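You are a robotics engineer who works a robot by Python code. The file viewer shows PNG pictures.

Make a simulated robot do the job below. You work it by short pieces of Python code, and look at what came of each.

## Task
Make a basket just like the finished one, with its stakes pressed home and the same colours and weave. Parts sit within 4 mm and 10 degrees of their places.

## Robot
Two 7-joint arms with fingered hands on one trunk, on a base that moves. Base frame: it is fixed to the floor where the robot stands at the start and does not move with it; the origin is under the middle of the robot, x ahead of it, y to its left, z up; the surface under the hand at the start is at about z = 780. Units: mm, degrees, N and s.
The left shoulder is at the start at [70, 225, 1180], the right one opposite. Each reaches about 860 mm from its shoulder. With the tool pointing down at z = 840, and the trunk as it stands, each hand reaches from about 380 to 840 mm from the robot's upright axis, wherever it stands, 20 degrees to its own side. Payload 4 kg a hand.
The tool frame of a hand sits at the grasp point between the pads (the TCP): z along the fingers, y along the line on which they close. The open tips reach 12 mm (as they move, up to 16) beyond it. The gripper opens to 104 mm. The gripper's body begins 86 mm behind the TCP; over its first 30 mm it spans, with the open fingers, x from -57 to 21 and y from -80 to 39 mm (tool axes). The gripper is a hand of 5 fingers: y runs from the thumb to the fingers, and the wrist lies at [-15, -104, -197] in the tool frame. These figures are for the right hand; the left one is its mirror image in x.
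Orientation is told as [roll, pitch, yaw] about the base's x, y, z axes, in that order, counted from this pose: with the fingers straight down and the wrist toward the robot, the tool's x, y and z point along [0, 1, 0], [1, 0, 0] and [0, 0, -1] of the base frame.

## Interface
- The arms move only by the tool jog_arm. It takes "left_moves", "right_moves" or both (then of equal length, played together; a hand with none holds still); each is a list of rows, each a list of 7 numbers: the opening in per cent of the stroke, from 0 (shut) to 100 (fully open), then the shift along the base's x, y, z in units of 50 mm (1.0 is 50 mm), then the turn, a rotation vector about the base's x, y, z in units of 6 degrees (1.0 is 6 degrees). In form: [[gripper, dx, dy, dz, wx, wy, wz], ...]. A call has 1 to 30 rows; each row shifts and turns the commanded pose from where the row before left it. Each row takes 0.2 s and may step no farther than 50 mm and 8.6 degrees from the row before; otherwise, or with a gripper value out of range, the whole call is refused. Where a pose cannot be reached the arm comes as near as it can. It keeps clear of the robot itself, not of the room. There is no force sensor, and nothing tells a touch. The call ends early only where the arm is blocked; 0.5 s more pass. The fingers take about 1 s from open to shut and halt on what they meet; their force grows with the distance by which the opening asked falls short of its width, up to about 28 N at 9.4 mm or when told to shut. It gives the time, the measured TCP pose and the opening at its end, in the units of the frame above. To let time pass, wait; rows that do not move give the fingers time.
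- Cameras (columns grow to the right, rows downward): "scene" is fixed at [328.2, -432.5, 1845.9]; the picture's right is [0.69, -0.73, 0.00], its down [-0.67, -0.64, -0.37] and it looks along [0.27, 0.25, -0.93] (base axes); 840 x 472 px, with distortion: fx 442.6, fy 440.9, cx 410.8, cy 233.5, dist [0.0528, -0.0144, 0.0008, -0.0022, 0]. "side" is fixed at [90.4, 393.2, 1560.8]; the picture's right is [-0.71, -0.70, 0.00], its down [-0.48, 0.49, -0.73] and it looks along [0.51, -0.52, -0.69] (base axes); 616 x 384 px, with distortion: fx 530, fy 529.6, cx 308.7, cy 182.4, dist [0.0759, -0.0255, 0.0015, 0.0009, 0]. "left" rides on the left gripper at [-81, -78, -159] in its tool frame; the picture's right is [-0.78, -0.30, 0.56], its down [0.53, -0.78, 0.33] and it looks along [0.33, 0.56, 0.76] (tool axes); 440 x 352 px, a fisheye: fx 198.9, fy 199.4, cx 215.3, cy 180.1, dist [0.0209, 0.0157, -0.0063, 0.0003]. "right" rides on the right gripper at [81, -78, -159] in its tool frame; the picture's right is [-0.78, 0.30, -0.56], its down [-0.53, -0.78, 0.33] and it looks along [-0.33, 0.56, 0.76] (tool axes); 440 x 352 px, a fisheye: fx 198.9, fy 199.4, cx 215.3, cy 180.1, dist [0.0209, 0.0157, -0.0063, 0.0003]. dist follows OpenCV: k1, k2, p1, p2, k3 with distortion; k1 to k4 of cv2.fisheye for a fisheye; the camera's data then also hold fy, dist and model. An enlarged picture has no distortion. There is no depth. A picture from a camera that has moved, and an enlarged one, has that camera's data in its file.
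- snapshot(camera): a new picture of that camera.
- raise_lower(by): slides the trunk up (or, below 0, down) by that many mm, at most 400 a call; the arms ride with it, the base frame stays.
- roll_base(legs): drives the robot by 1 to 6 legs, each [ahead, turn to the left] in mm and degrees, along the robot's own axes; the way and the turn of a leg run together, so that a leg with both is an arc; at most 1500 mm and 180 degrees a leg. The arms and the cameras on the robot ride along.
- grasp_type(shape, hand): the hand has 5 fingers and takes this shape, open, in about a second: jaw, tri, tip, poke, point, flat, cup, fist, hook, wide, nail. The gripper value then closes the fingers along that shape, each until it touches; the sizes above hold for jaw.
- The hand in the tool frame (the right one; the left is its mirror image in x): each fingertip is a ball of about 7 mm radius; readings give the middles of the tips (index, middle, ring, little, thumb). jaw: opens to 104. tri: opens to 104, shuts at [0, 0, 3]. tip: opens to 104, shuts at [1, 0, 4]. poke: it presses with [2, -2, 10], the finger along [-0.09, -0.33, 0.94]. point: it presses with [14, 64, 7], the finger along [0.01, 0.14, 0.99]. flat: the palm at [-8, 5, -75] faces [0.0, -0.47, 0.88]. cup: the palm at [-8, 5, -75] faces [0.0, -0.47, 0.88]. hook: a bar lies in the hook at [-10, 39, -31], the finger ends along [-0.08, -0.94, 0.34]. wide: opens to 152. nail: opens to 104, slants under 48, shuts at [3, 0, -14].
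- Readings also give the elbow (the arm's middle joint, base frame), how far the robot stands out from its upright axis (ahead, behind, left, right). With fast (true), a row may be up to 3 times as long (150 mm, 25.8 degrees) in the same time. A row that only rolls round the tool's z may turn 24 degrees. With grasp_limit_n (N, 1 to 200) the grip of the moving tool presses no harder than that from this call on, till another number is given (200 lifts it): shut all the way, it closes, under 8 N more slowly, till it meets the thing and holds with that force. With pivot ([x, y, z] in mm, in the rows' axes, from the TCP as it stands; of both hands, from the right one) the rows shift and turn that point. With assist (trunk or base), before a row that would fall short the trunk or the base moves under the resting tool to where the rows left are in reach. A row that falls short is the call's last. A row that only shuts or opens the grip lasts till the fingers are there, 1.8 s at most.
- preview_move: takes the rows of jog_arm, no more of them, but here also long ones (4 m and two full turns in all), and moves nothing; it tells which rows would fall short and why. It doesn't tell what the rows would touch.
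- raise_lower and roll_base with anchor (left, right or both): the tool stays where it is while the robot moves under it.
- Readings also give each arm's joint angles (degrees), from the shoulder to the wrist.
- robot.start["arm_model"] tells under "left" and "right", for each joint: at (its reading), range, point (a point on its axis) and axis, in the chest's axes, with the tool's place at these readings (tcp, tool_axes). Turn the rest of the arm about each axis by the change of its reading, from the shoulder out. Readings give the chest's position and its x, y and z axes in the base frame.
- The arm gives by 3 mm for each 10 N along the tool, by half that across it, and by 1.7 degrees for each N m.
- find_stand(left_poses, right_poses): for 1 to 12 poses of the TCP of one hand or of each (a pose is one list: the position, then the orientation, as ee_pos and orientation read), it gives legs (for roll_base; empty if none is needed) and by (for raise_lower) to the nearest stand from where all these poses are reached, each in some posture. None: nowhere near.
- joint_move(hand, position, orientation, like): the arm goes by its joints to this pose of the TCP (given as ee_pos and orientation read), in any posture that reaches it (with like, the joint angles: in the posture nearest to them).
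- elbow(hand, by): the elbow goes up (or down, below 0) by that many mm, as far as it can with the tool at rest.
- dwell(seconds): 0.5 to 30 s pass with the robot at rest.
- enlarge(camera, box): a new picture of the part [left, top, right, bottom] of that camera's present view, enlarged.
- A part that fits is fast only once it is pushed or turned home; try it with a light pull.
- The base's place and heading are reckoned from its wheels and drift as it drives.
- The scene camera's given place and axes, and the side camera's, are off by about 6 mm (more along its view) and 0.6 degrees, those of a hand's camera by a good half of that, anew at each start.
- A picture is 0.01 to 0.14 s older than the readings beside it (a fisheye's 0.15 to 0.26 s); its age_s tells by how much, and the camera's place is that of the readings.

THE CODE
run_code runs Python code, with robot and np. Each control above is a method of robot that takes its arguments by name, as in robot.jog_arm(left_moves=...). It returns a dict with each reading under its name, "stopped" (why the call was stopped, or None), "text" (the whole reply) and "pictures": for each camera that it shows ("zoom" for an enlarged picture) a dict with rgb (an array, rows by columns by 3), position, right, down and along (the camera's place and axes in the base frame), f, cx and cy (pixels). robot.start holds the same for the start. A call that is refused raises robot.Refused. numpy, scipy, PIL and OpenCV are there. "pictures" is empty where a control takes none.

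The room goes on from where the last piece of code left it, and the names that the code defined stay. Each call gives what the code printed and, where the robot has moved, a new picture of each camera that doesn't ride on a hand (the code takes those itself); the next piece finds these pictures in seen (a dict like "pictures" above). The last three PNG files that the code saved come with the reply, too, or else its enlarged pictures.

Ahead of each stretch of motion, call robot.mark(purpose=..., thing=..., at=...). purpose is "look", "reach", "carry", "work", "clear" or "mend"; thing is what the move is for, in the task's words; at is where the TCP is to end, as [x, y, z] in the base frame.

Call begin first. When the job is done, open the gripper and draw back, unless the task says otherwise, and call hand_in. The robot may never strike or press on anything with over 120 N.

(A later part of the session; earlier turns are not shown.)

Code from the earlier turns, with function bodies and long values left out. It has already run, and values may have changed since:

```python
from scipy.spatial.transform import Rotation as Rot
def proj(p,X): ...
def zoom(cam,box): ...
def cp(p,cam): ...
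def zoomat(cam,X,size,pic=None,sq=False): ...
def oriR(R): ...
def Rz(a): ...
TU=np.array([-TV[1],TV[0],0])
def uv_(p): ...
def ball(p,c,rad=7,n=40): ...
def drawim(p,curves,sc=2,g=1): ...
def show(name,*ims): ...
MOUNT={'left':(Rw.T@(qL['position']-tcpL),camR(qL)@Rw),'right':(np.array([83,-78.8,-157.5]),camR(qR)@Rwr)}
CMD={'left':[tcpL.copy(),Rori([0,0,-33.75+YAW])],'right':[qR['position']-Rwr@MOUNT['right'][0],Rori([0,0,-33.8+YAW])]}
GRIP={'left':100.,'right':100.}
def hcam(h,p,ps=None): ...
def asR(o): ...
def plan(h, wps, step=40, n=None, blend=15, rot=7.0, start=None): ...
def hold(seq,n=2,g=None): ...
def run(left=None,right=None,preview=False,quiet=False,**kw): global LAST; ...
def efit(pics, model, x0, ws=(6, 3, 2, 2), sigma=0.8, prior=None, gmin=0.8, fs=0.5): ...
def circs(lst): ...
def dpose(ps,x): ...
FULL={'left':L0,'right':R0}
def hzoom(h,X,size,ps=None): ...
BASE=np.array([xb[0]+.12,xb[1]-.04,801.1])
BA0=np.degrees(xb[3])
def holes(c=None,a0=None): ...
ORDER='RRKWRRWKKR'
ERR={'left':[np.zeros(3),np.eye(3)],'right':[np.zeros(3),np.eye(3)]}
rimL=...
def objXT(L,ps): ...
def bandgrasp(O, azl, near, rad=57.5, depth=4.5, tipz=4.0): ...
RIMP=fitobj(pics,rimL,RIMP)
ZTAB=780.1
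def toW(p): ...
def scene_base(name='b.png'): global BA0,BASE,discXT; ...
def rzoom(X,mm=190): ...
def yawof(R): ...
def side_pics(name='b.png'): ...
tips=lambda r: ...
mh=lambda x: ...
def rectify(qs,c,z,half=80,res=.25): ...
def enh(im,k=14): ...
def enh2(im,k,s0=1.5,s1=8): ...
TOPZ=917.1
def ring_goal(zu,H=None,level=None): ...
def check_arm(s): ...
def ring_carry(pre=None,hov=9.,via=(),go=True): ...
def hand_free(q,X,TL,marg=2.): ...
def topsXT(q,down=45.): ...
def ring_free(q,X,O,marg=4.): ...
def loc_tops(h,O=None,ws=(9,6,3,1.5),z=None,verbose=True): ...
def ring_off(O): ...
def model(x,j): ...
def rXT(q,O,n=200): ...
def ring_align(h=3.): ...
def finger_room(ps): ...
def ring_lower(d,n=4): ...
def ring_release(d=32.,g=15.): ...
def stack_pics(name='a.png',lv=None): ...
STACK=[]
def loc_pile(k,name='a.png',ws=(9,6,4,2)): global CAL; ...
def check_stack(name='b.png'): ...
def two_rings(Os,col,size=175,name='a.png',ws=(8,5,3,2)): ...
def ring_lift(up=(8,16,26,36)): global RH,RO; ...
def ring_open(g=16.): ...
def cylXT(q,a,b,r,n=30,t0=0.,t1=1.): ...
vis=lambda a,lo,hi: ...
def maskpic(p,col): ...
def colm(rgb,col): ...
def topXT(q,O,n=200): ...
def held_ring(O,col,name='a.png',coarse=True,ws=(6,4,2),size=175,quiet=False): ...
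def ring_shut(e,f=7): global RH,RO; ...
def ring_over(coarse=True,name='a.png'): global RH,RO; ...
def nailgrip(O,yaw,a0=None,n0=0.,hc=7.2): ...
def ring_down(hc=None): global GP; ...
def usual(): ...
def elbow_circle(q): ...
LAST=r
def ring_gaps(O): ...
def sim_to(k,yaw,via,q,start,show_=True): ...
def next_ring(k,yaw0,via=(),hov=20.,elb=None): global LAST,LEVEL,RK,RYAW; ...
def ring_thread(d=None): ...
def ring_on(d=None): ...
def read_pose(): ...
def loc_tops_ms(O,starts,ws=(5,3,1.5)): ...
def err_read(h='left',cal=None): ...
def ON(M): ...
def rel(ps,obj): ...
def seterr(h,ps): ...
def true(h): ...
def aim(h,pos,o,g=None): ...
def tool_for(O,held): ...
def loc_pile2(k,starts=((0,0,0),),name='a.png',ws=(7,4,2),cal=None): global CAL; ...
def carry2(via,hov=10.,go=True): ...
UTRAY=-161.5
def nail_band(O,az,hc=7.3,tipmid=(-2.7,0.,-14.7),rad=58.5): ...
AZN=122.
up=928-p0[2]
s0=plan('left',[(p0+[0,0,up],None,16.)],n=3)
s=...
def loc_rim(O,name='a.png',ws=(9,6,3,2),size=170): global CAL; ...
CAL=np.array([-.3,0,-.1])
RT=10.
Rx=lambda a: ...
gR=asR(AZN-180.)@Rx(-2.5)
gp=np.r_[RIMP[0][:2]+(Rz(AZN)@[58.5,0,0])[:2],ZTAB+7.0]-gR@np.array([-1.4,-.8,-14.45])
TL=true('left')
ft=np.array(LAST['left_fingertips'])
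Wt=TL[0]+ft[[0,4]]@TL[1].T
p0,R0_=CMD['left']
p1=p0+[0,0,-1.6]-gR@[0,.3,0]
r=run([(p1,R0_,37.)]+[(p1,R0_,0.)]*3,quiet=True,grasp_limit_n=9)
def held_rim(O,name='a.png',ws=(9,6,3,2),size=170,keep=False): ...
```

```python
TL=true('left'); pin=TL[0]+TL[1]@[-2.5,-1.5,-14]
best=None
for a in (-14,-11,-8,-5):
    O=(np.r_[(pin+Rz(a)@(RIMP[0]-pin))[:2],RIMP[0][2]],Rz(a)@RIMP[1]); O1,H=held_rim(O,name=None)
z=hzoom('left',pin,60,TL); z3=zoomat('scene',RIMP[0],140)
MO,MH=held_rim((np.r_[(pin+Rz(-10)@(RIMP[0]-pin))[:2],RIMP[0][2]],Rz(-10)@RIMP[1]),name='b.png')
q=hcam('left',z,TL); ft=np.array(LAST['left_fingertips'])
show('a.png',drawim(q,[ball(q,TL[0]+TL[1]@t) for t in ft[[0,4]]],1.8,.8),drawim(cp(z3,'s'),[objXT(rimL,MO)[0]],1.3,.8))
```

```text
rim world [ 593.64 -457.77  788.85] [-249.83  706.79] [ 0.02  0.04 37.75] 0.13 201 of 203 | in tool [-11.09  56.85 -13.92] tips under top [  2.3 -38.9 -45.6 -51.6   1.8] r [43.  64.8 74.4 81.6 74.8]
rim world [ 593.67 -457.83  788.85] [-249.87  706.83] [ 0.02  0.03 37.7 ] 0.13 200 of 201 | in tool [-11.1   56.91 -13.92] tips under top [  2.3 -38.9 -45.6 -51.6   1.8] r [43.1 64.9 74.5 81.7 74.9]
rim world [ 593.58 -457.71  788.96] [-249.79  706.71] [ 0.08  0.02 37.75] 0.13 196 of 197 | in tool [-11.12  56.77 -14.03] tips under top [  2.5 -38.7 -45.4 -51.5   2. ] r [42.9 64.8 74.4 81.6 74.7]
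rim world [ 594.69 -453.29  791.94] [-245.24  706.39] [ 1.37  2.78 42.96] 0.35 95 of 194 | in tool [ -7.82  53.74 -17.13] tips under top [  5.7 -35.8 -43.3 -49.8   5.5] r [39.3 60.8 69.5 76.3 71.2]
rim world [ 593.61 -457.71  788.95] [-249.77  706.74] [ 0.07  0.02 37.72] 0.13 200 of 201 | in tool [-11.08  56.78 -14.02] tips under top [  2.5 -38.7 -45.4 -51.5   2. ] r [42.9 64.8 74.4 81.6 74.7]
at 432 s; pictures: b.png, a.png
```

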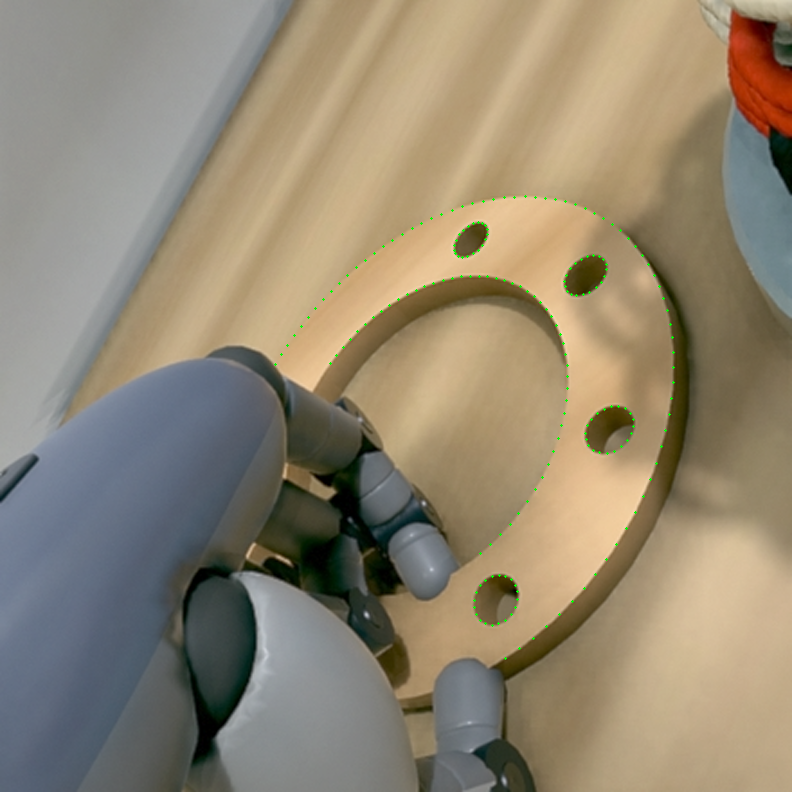

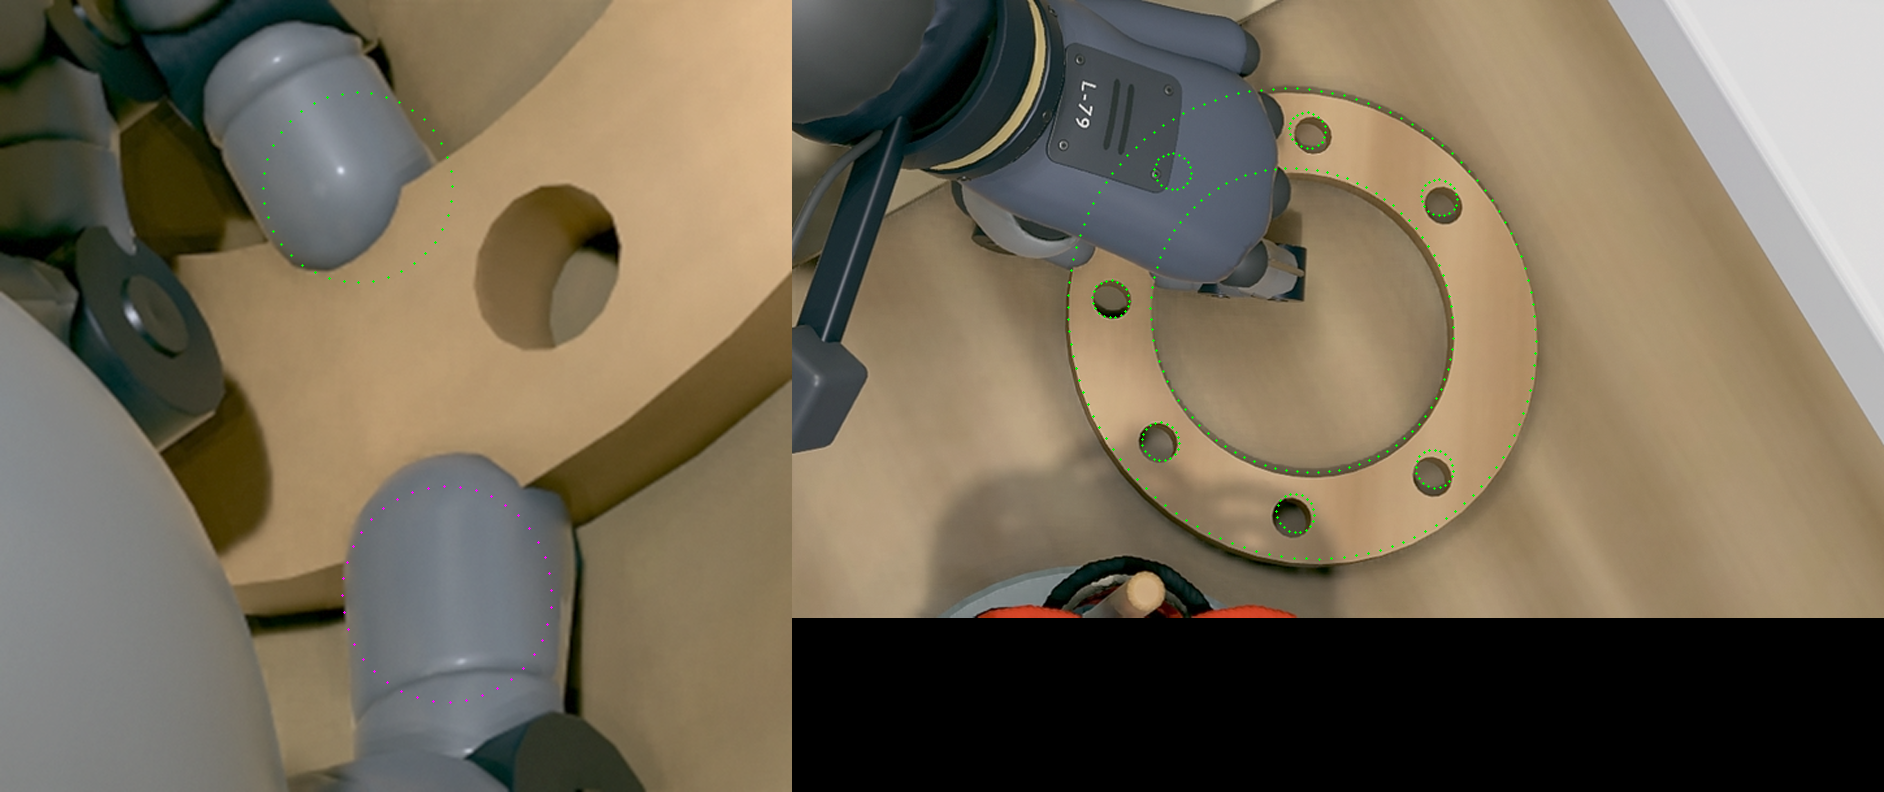

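```python
def tilt_about(O,piv,updir_az,ang):
    ax=Rz(updir_az-90)@[1,0,0]; R=Rot.from_rotvec(np.radians(ang)*ax).as_matrix(); return piv+R@(O[0]-piv),R@O[1]
UAZ=np.degrees(np.arctan2(TU[1],TU[0])); print(UAZ)
M0=(MO[0],Rz(yawof(MO[1]))); AZP=116.; sh=(UTRAY+23-71-uv_(M0[0])[0])*TU; print(np.linalg.norm(sh))
piv=M0[0]+Rz(AZP+180)@[69,0,-RT]
A_=[tilt_about(M0,piv,AZP,a) for a in (3,7,9.8)]; A_=[(o[0]-[0,0,.6],o[1]) for o in A_]
B_=[(A_[-1][0]+sh*f,A_[-1][1]) for f in (.2,.55,.85,1.)]
C1=tilt_about(M0,piv,AZP,6.5); C1=(C1[0]+sh-[0,0,.3],C1[1])
C2=tilt_about(M0,M0[0]+Rz(UAZ+180)@[69,0,-RT],UAZ,3.9); C2=(C2[0]+sh+[0,0,1.0],C2[1])
seq=[(*aim('left',*tool_for(o,MH))[:2],0.) for o in A_+B_+[C1,C2]]
for x,o in zip(seq,A_+B_+[C1,C2]):
    E_=objXT(circs([((0,0,-RT),71,144)]),o)[0]; over=E_[np.array([uv_(p)[0] for p in E_])>UTRAY-2]
    print(x[0].round(1),oriR(x[1]).round(1),'lowest',E_[:,2].min().round(1),'lowest over tray',over[:,2].min().round(1) if len(over) else None)
check_arm(seq)
```

```text
71.83
40.27282340185923
[ 573.5 -404.3  777.2] [  0.    0.2 -57.6] lowest 778.2 lowest over tray None
[ 573.7 -404.6  786. ] [  0.5   4.1 -57.7] lowest 778.1 lowest over tray None
[ 573.9 -405.1  792.1] [  0.8   6.9 -57.6] lowest 778.0 lowest over tray None
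[ 576.4 -397.5  792.1] [  0.8   6.9 -57.6] lowest 778.0 lowest over tray None
[ 580.8 -384.1  792.1] [  0.8   6.9 -57.6] lowest 778.0 lowest over tray 795.0
[ 584.6 -372.6  792.1] [  0.8   6.9 -57.6] lowest 778.0 lowest over tray 791.0
[ 586.5 -366.9  792.1] [  0.8   6.9 -57.6] lowest 778.0 lowest over tray 789.9
[ 586.2 -366.3  785.2] [  0.4   3.7 -57.7] lowest 778.4 lowest over tray 786.0
[ 586.2 -366.   779.9] [  2.7  -0.3 -57.7] lowest 779.8 lowest over tray 787.8
rows 9 elbow u max 202 z min 943 q4 max 103 q6 min -77 end [ 29.  37. -45. 103.  21. -69.  38.]
at 432 s; pictures: none, as the robot has not moved
```

```python
A_=[tilt_about(M0,piv,AZP,a) for a in (3,8,12)]; A_=[(o[0]-[0,0,.6],o[1]) for o in A_]
B_=[(A_[-1][0]+sh*f,A_[-1][1]) for f in (.2,.55,.85,1.)]
C1=tilt_about(M0,piv,AZP,7.); C1=(C1[0]+sh-[0,0,.3],C1[1])
seq=[(*aim('left',*tool_for(o,MH))[:2],0.) for o in A_+B_+[C1,C2]]
robot.mark(purpose='carry',thing='rim',at=list(seq[-1][0]))
r=run(hold(seq,1),quiet=True); print(r['time'],r['stopped'],tips(r),r['left_width'])
MO,MH=held_rim(C2,ws=(12,8,4,2))
z3=zoomat('scene',MO[0],140); q3=cp(z3,'s'); show('b.png',drawim(q3,[objXT(rimL,MO)[0]],1.5,.8))
```

```text
434.2 None [[-2.5, 13.7, -13.5], [-2.3, -16.9, -13.4]] 13.6
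rim world [ 605.12 -420.61  794.36] [-210.94  706.11] [ 1.74 -3.81 36.07] 0.13 200 of 200 | in tool [-13.16  56.39 -13.89] tips under top [  1.9 -43.  -50.1 -52.9   3. ] r [44.  64.3 72.8 81.8 74. ]
at 434 s; pictures: scene, side, a.png, b.png
```

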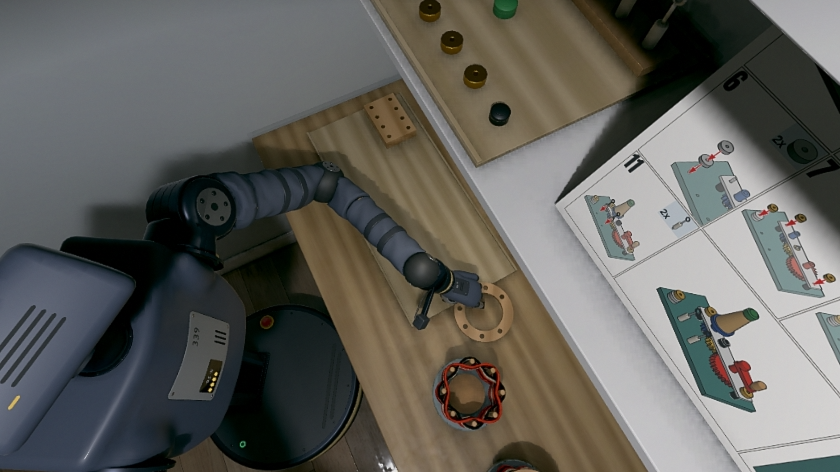

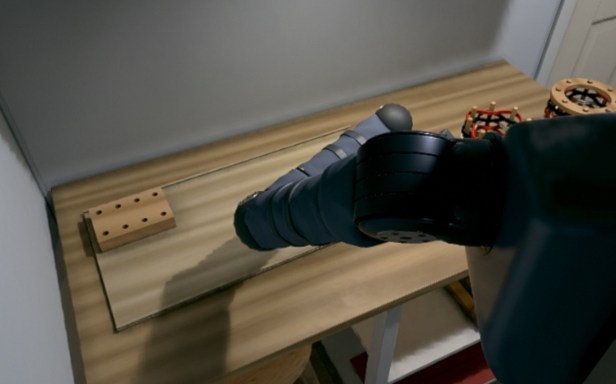

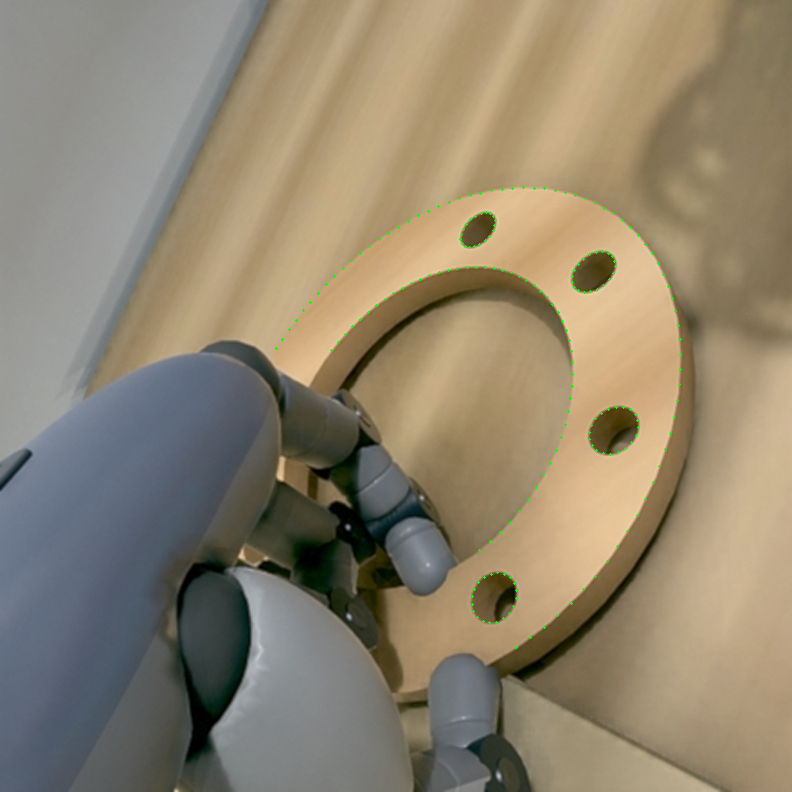

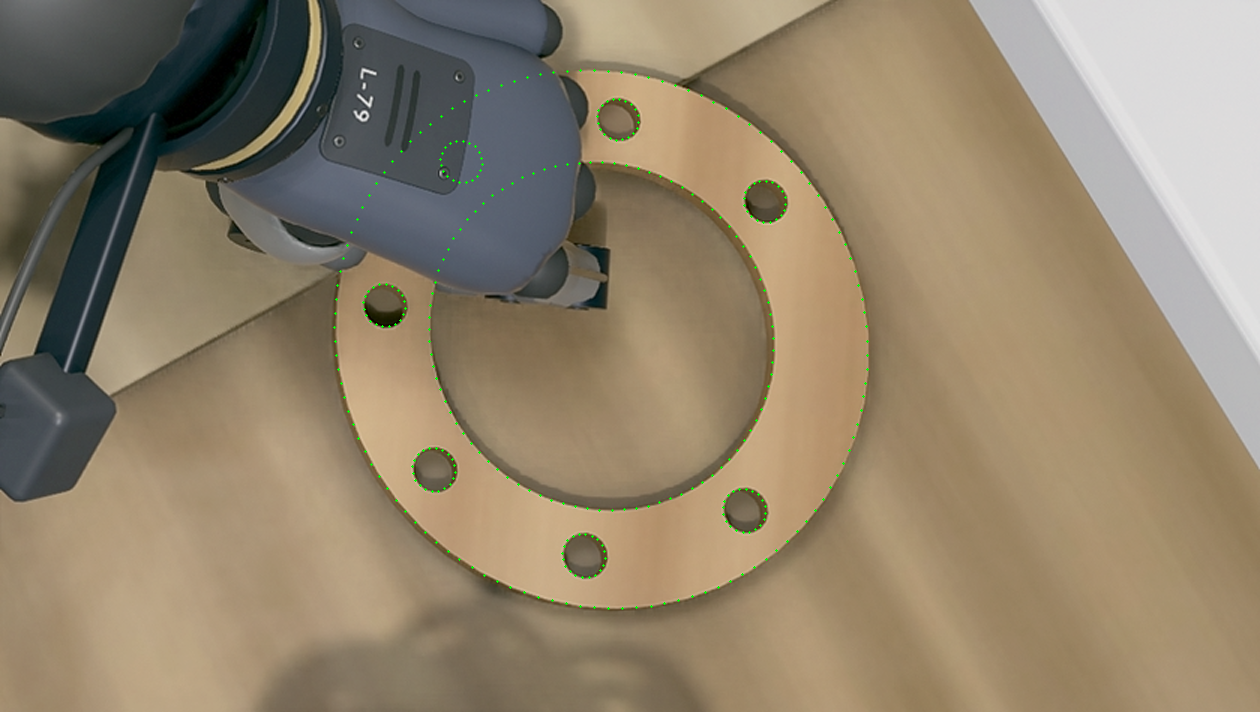

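```python
nrm=MO[1][:,2]; poses=[(MO[0]+[0,0,dz],Rot.from_rotvec(np.radians(a)*nrm).as_matrix()@MO[1]) for a,dz in ((4,.6),(10,.6),(15.5,-.2))]
seq=[(*aim('left',*tool_for(o,MH))[:2],0.) for o in poses]; check_arm(seq)
robot.mark(purpose='carry',thing='rim',at=list(seq[-1][0]))
r=run(hold(seq,1),quiet=True); assert not r['stopped']; print(r['time'],tips(r),r['left_width'])
p0,R0_=CMD['left']; robot.mark(purpose='clear',thing='rim',at=list(p0+[0,0,52]))
s=[(p0,R0_,33.)]+plan('left',[(p0+[0,0,16],None,36.),(p0+[-6,-7,52],None,42.)],n=4,start=(p0,R0_,33.))
r=run(hold(s,1),quiet=True); assert not r['stopped']; print(r['time'],tips(r),r['left_width'])
MO,_=held_rim(poses[-1],ws=(12,8,4,2))
z3=zoomat('scene',MO[0],140); q3=cp(z3,'s'); show('b.png',drawim(q3,[objXT(rimL,MO)[0]],1.5,.8))
```

```text
rows 3 elbow u max 196 z min 928 q4 max 103 q6 min -81 end [ 28.  30. -45. 103.   9. -81.  53.]
435.2 [[-2.5, 13.7, -13.5], [-2.3, -16.9, -13.4]] 12.6
437.4 [[-2.0, 28.5, -14.0], [-1.5, -30.1, -15.0]] 43.5
rim world [ 606.68 -419.09  796.07] [-209.01  707.11] [ 1.33 -3.49 51.73] 0.13 233 of 234 | in tool [-7.89 55.18 36.86] tips under top [-49.5 -80.8 -89.9 -95.5 -47.5] r [29.8 64.2 73.9 81.6 88. ]
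at 437 s; pictures: scene, side, a.png, b.png
```

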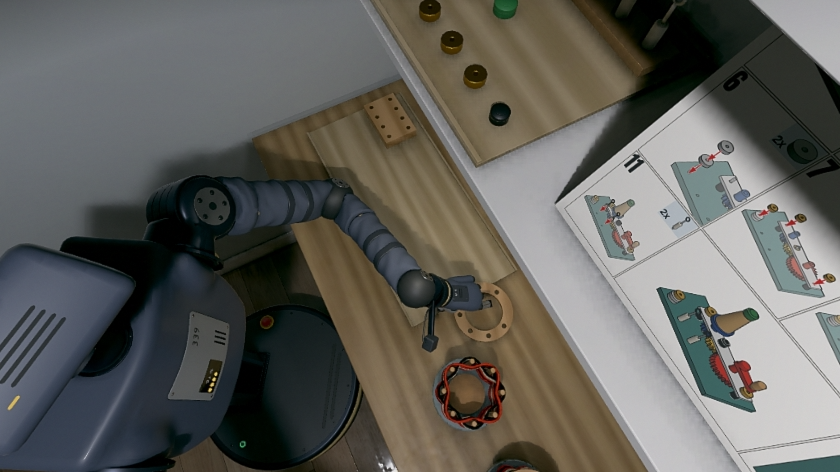

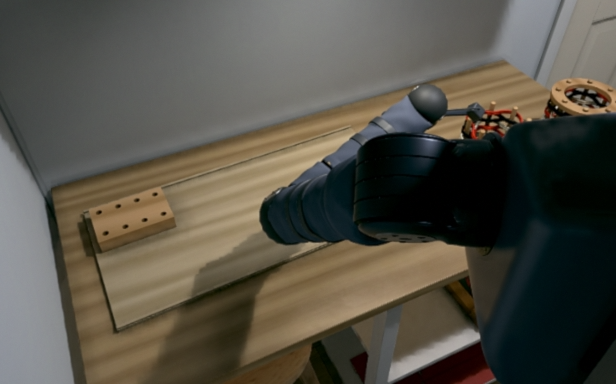

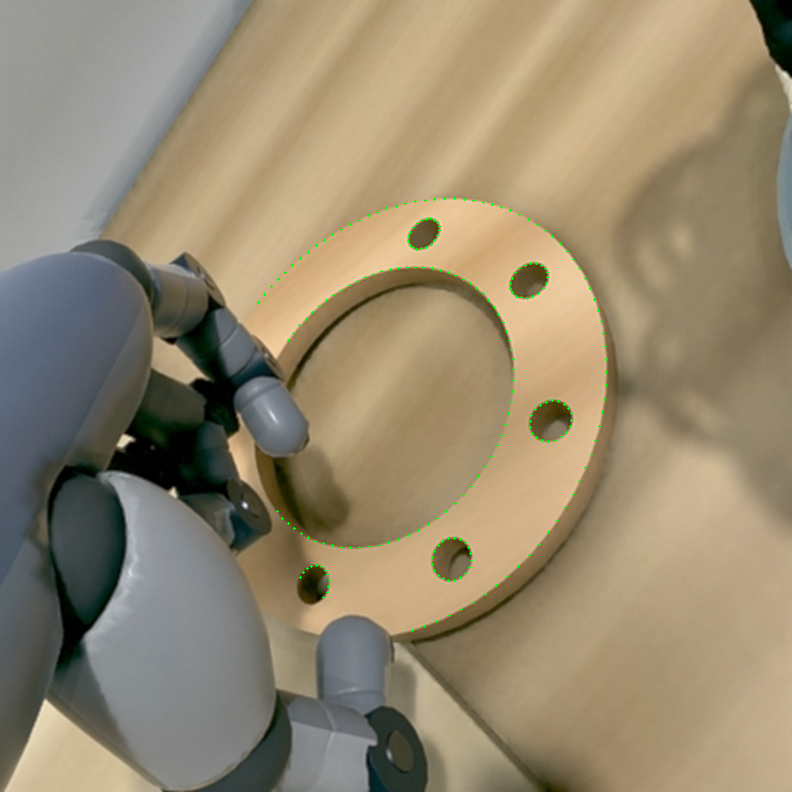

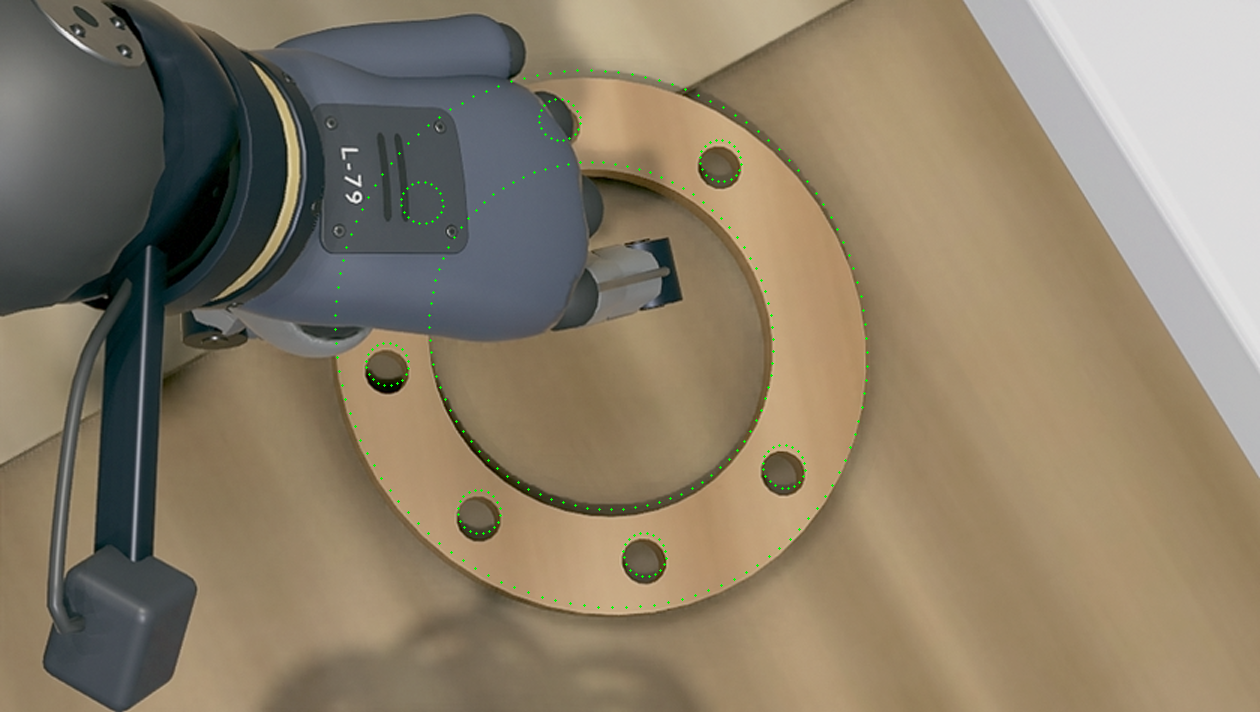

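```python
MO=(np.r_[MO[0][:2],793.7],MO[1]); q3=cp(zoomat('scene',MO[0],140),'s'); X=objXT(rimL,MO)[0]
x,e,n=efit([q3],lambda x,j:(q3,*objXT(rimL,(MO[0]+[x[0],x[1],0],Rz(x[2])@MO[1]))),np.zeros(3),(8,4,2)); print(x,e,n); MO=(MO[0]+[x[0],x[1],0],Rz(x[2])@MO[1])
loc_rim(MO,name=None)
gp,gR=bandgrasp(MO,90.,True,rad=57.5,depth=5.0,tipz=2.8); gp=gp-gR@[1.5,0,0]; print(gp,oriR(gR))
cam=gp+gR@MOUNT['left'][0]; print('camera at grip',cam,'from basket axis',np.linalg.norm((cam-BASE)[:2]))
TL=true('left'); c0=TL[0]+TL[1]@MOUNT['left'][0]; print('now',c0)
z=rzoom(c0+[0,0,-20],130); q=hcam('right',z,true('right'))
sp=np.array([c0+[0,0,-d] for d in range(0,41,10)])
show('a.png',drawim(q,[sp,ball(q,c0)],2,.9))
```

```text
[-1.11 -0.98  0.01] 0.29 284
true-cmd [ 1.63  1.86 -1.18] [ 0.23 -0.28 -0.13] true-read [-1.   -0.81 -3.79] 0.12 233 of 234
[ 559.49 -385.57  792.75] [  3.49   1.33 -38.18]
camera at grip [ 447.8  -408.71  949.29] from basket axis 101.6960470889514
now [ 449.84 -388.    982.72]
at 437 s; pictures: a.png
```

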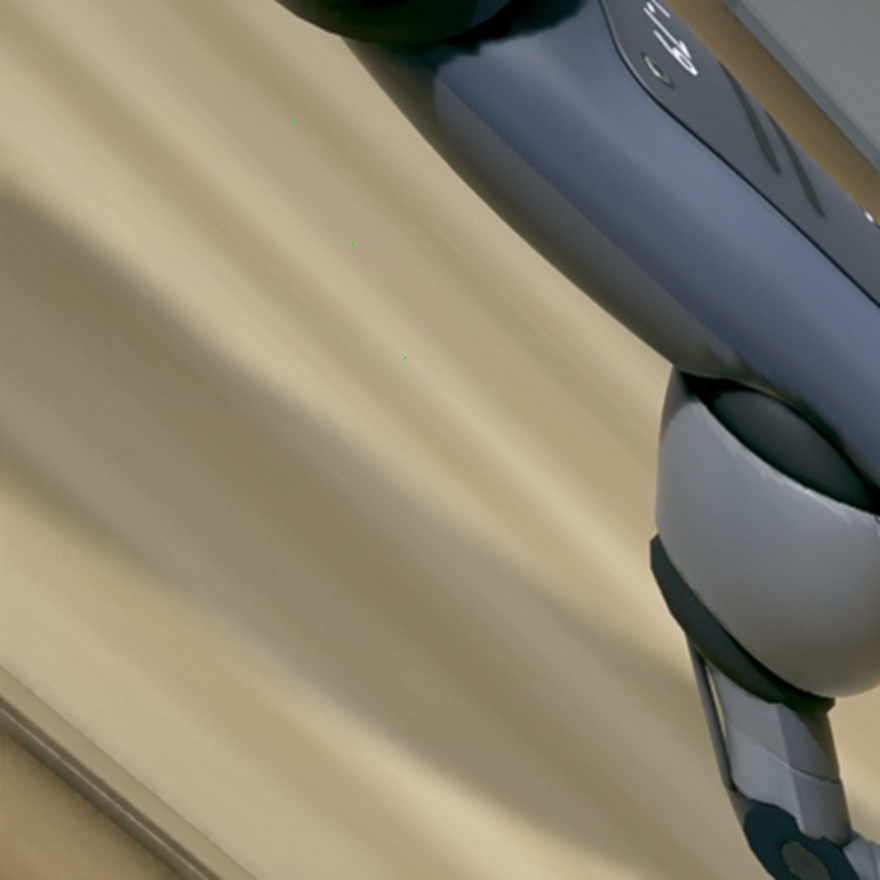

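```python
LEVEL=10
ZS0=zoomat('scene',BASE+[0,0,118],110); qs0=cp(ZS0,'s'); print(ZS0['rgb'].shape,ZS0['f'])
TOPS=np.array([efit([qs0],lambda x,j:(qs0,*circs([([x[0],x[1],915.9],4.95,40)])),holes()[i][:2],(4,2,1.5))[0] for i in range(8)]); print((TOPS-holes()[:,:2]).round(2))
R10=(np.r_[BASE[:2]+[0,-.9],890.8],Rz(BA0+45+.9))
ZR0=rzoom(BASE+[0,0,105],180); tR=true('right'); q=hcam('right',ZR0,tR)
X,T=topsXT(q,13.)
x,e,n=efit([ZR0],lambda x,j:(hcam('right',ZR0,dpose(tR,x)),X,T),np.zeros(6),(5,3,1.5),prior=lambda x:np.r_[x[:3]/20,x[3:]/.1*.5],gmin=.6); print(x,e,n); seterr('right',dpose(tR,x)); q=hcam('right',ZR0,true('right')); print(q['position'])
OG=(np.r_[BASE[:2],TOPZ+RT+1],Rz(BA0)); low=circs([((0,0,-RT),71.05,120),((0,0,-RT),45.95,90)])
show('a.png',drawim(qs0,[circs([([*t,915.9],4.95,30) for t in TOPS])[0],objXT(rimL,OG)[0]],1.3,.8),drawim(q,[X,objXT(rimL,OG)[0],objXT(low,OG)[0]],1.8,.8))
```

```text
(475, 840, 3) 3402.3
numpy/_core/fromnumeric.py:3860: RuntimeWarning: Mean of empty slice.
  return _methods._mean(a, axis=axis, dtype=dtype,
numpy/_core/_methods.py:144: RuntimeWarning: invalid value encountered in scalar divide
  ret = ret.dtype.type(ret / rcount)
[[ 0.    0.  ]
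 [-0.03  0.11]
 [-0.06  0.05]
 [-0.1  -0.01]
 [-0.08 -0.03]
 [ 0.01 -0.07]
 [ 0.03 -0.04]
 [ 0.07  0.02]]
[ 0.52 -0.15 -1.1   0.14  0.03  0.03] 0.27 213
[ 121.31 -725.27 1158.06]
at 437 s; pictures: a.png
```

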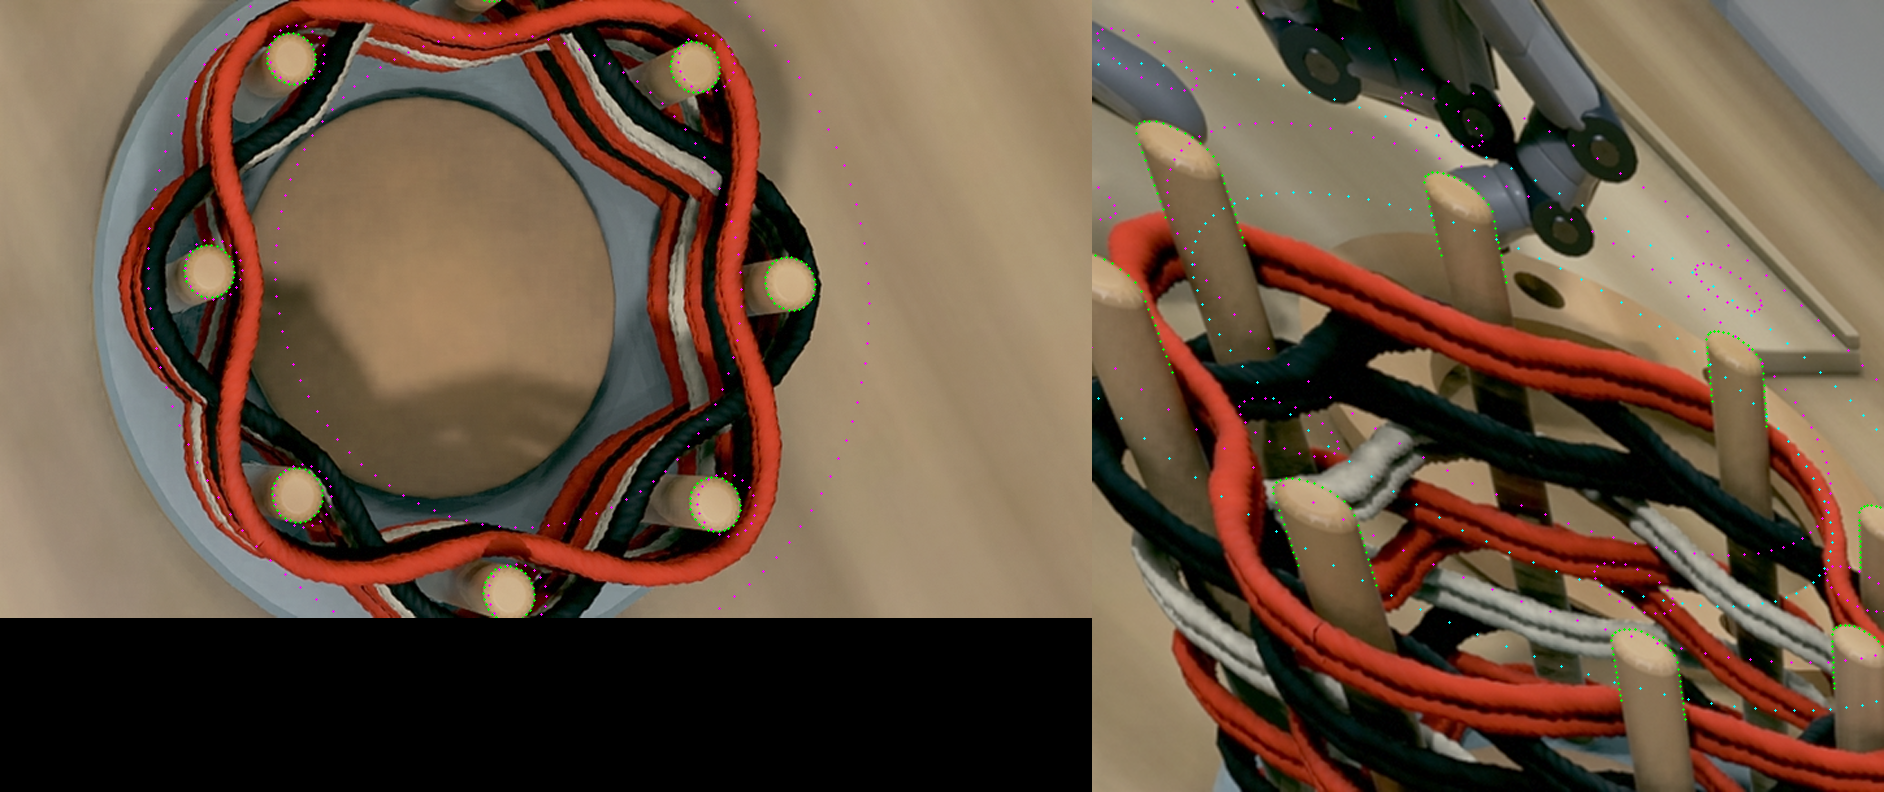

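```python
import cv2
u0=proj(hcam('right',FULL['right'],true('right')),BASE+[0,0,85])[0]; print(u0)
ims=[]
for s_ in (46,52,58):
    u=np.clip(u0,[s_,s_],[440-s_,352-s_]); box=[u[0]-s_,u[1]-s_,u[0]+s_,u[1]+s_]; z=zoom('right',box); q=hcam('right',z,true('right')); ims.append(drawim(q,[objXT(rimL,OG)[0],topsXT(q,13.)[0]],1.4,.7)); print(np.round(box),z['f'])
show('a.png',*ims)
```

```text
[77.16 44.9 ]
[ 31.   0. 123.  92.] 268.7
[ 25.   0. 129. 104.] 256.1
[ 19.   0. 135. 116.] 245.3
at 437 s; pictures: a.png
```

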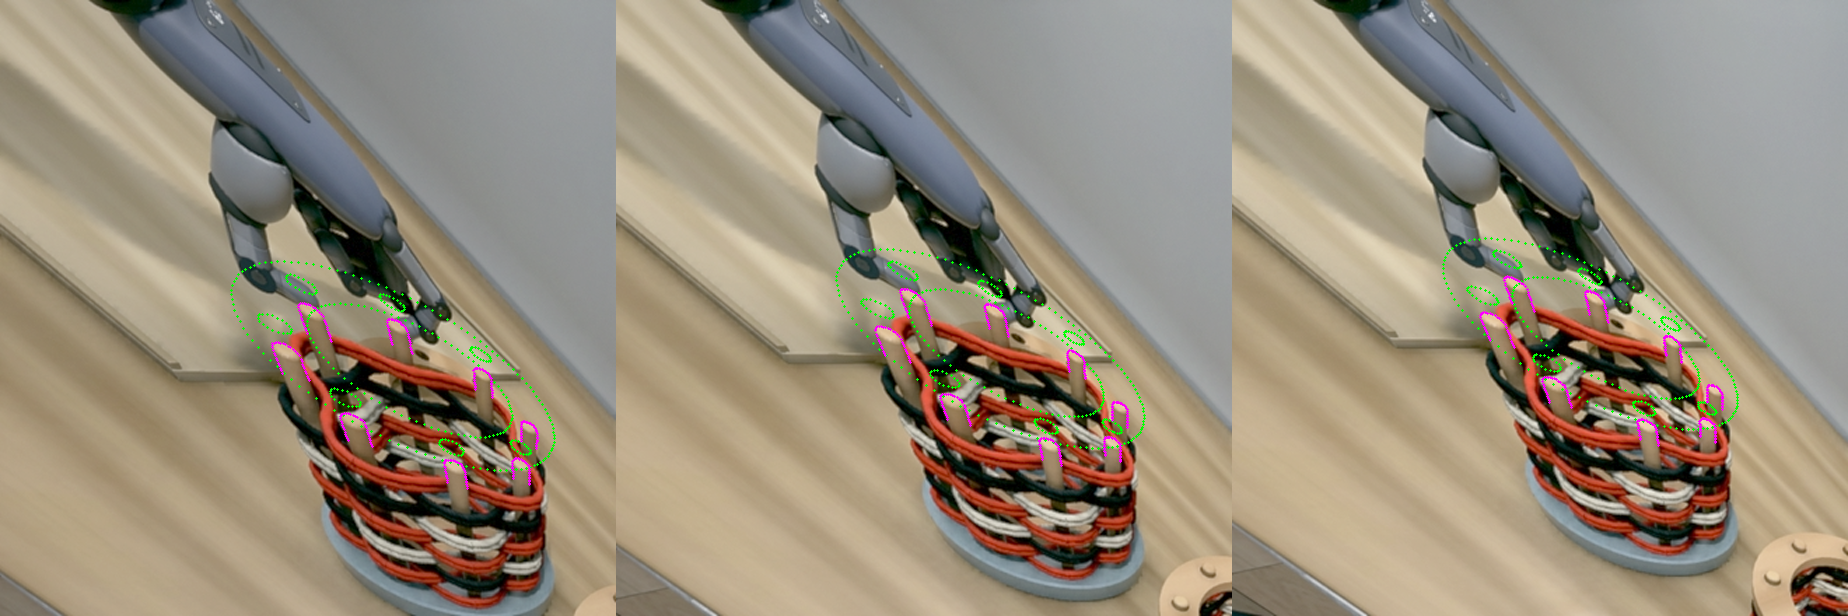

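```python
ims=[]
for box in ([44,6,114,76],[46,10,112,76],[44,4,118,78]):
    z=zoom('right',box); q=hcam('right',z,true('right')); ims.append(drawim(q,[objXT(rimL,OG)[0],topsXT(q,13.)[0]],1.4,.7)); print(box,z['f'])
show('a.png',*ims)
```

```text
[44, 6, 114, 76] 287.0
[46, 10, 112, 76] 289.7
[44, 4, 118, 78] 281.3
at 437 s; pictures: a.png
```

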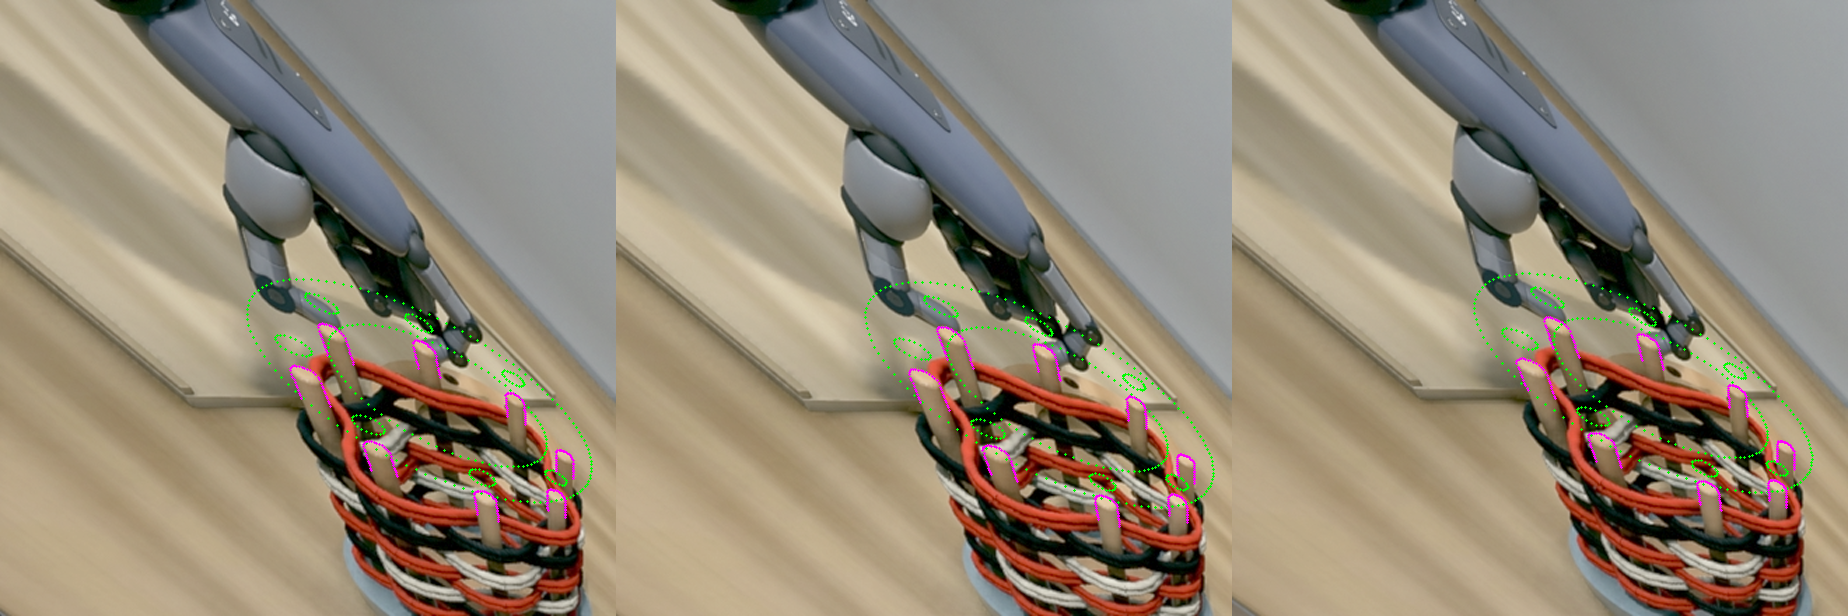

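```python
RBOX=[46,10,112,76]; ZR0=zoom('right',RBOX); tR=true('right'); q=hcam('right',ZR0,tR); X,T=topsXT(q,13.)
x,e,n=efit([ZR0],lambda x,j:(hcam('right',ZR0,dpose(tR,x)),X,T),np.zeros(6),(3,2,1.5),prior=lambda x:np.r_[x[:3]/1,x[3:]/.1*.5],gmin=.6); print(x,e,n); TR0=dpose(tR,x)
ZS0=zoomat('scene',BASE+[0,0,118],140)
gp,gR=bandgrasp(MO,90.,True,rad=57.5,depth=4.5,tipz=2.8); gp=gp-gR@[1.5,0,0]
robot.mark(purpose='reach',thing='rim',at=list(gp))
r=robot.grasp_type(shape='tri',hand='left'); GRIP['left']=100.; LAST=r; print(r['time'],r['left_fingertips'],r['left_width'])
ERR['left'][0]=np.array([1.,1.,0.])
s=plan('left',[aim('left',gp+[0,0,30],gR,55.),aim('left',gp+[0,0,22],gR,38.)],n=4); check_arm(s)
r=run(hold(s,2),quiet=True); assert not r['stopped']; print(r['time'],r['left_fingertips'],r['left_width'])
def hand_free_tri(q,X,TL,marg=2.):
    ft=np.array(LAST['left_fingertips']); A=np.array
    caps=[(ft[4],ft[4]+[0,-14,-24],10.),(ft[4]+[0,-14,-24],A([0,-45,-58.]),13.),(A([0,-45,-62.]),A([5,-60,-110.]),22.),(A([10,10,-100.]),A([20,-50,-130.]),35.),(A([25,0,-45.]),A([25,28,-55.]),11.)]
    for i in (0,1): caps+=[(ft[i],ft[i]+[0,10,-16],8.),(ft[i]+[0,10,-16],ft[i]+[0,20,-40],9.5),(ft[i]+[0,20,-40],A([ft[i][0],28,-85.]),10.)]
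    c=TL[1].T@(q['position']-TL[0]); P=(X-TL[0])@TL[1]; ok=np.ones(len(X),bool); d=P-c; L=np.linalg.norm(d,axis=1); d/=L[:,None]
    S=np.concatenate([a+(b-a)*np.linspace(0,1,8)[:,None]-c for a,b,r in caps]); Rr=np.repeat([r for a,b,r in caps],8); al=d@S.T
    return ~((np.sqrt(np.maximum((S*S).sum(1)-al**2,0))<Rr+marg)&(al<L[:,None]+Rr)).any(1)
hand_free_nail=hand_free; hand_free=hand_free_tri
CAL=np.array([-.5,-.4,-1.8]); loc_rim(MO)
```

```text
[-0.43 -0.72  0.25  0.01 -0.04  0.03] 0.21 240
438.3 [[-8.3, 56.3, 4.6], [10.4, 53.4, 4.5], [25.0, -6.4, -56.2], [36.9, -8.2, -61.9], [-2.0, -58.7, 2.3]] 96.9
rows 4 elbow u max 153 z min 934 q4 max 107 q6 min -92 end [ 33.  26. -45. 104.  10. -91.  55.]
440.0 [[-9.1, 27.0, 3.2], [9.6, 26.4, 3.4], [25.0, -6.4, -56.2], [36.9, -8.2, -61.9], [0.1, -27.4, 3.0]] 39.7
true-cmd [0.07 1.27 1.04] [ 0.08  0.01 -0.35] true-read [ 0.19 -0.04  0.2 ] 0.13 214 of 219
at 440 s; pictures: scene, side, a.png
```

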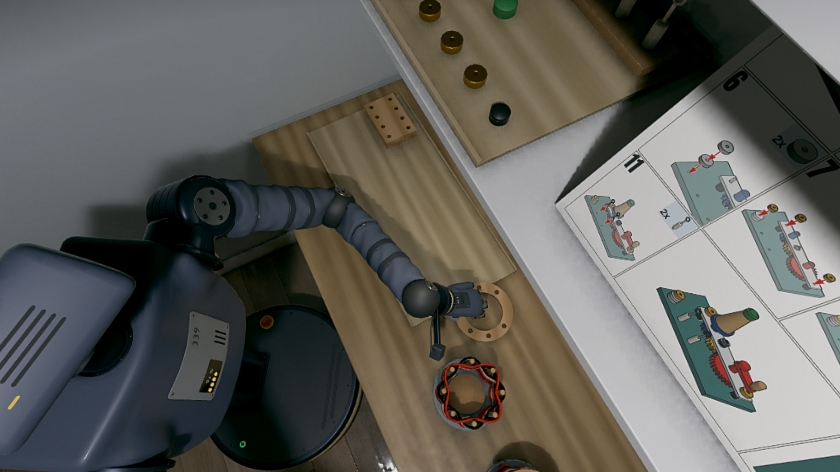

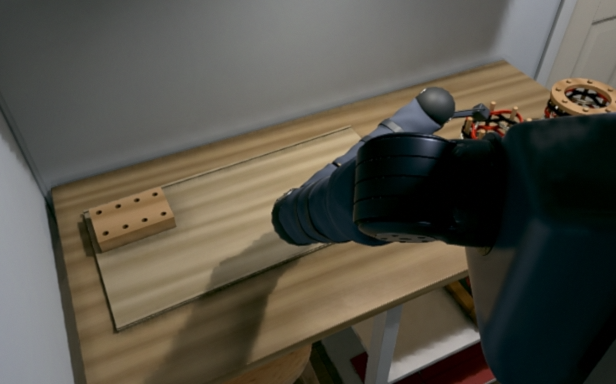

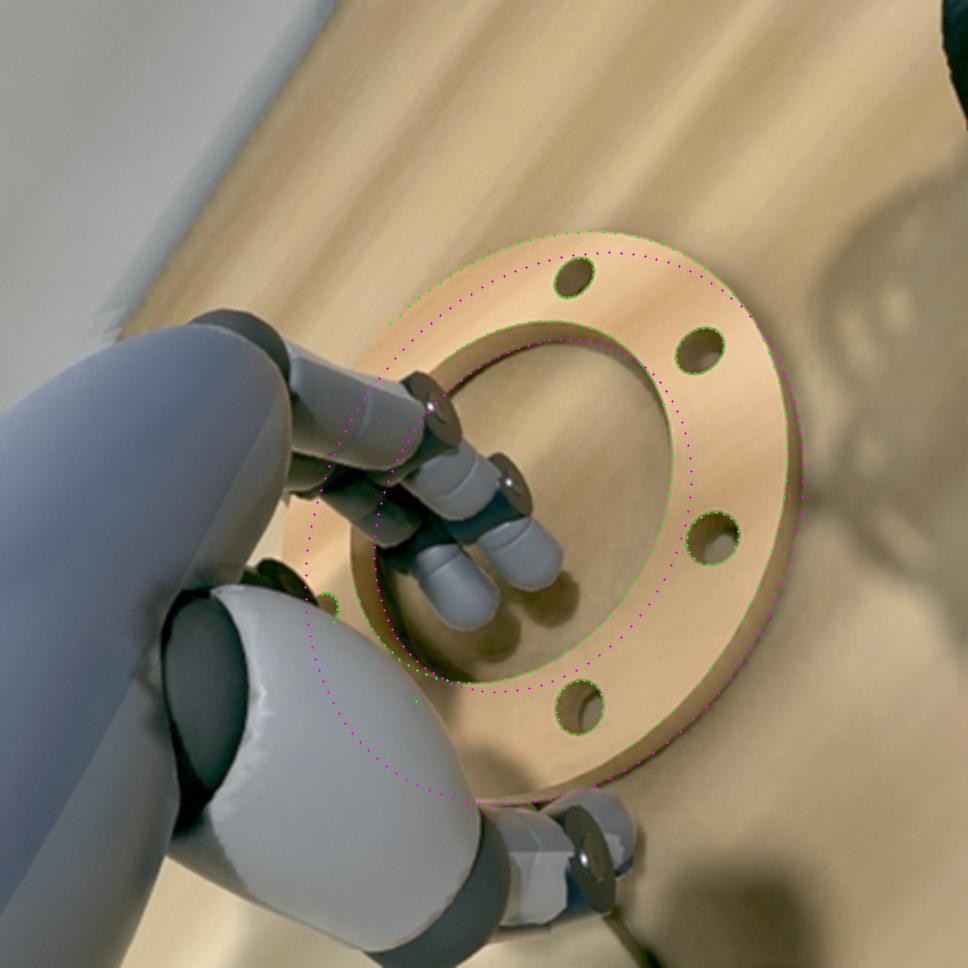

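```python
gp,gR=bandgrasp(MO,90.,True,rad=57.5,depth=4.8,tipz=3.2)
robot.mark(purpose='reach',thing='rim',at=list(gp))
r=run(hold(plan('left',[aim('left',gp,gR)],n=3),2),quiet=True); assert not r['stopped']; print(r['time'],r['left_fingertips'])
loc_rim(MO); TL=true('left'); T_=(TL[0]+np.array(r['left_fingertips'])@TL[1].T-MO[0])@MO[1]
print('off',gR.T@(TL[0]-gp),Rot.from_matrix(TL[1]@gR.T).as_rotvec(degrees=True),'tips in rim frame',T_[[0,1,4]].round(1))
```

```text
441.1 [[-9.1, 27.0, 3.2], [9.6, 26.4, 3.4], [25.0, -6.4, -56.2], [36.9, -8.2, -61.9], [0.1, -27.4, 3.0]]
true-cmd [0.39 0.09 0.94] [ 0.17 -0.07 -0.15] true-read [-1.15 -0.07 -0.75] 0.14 197 of 208
off [-0.73  0.98  0.04] [ 0.09 -0.08  0.2 ] tips in rim frame [[-9.7 29.5 -4.9]
 [ 9.  30.2 -5. ]
 [-0.7 83.9 -4.6]]
at 441 s; pictures: scene, side, a.png
```

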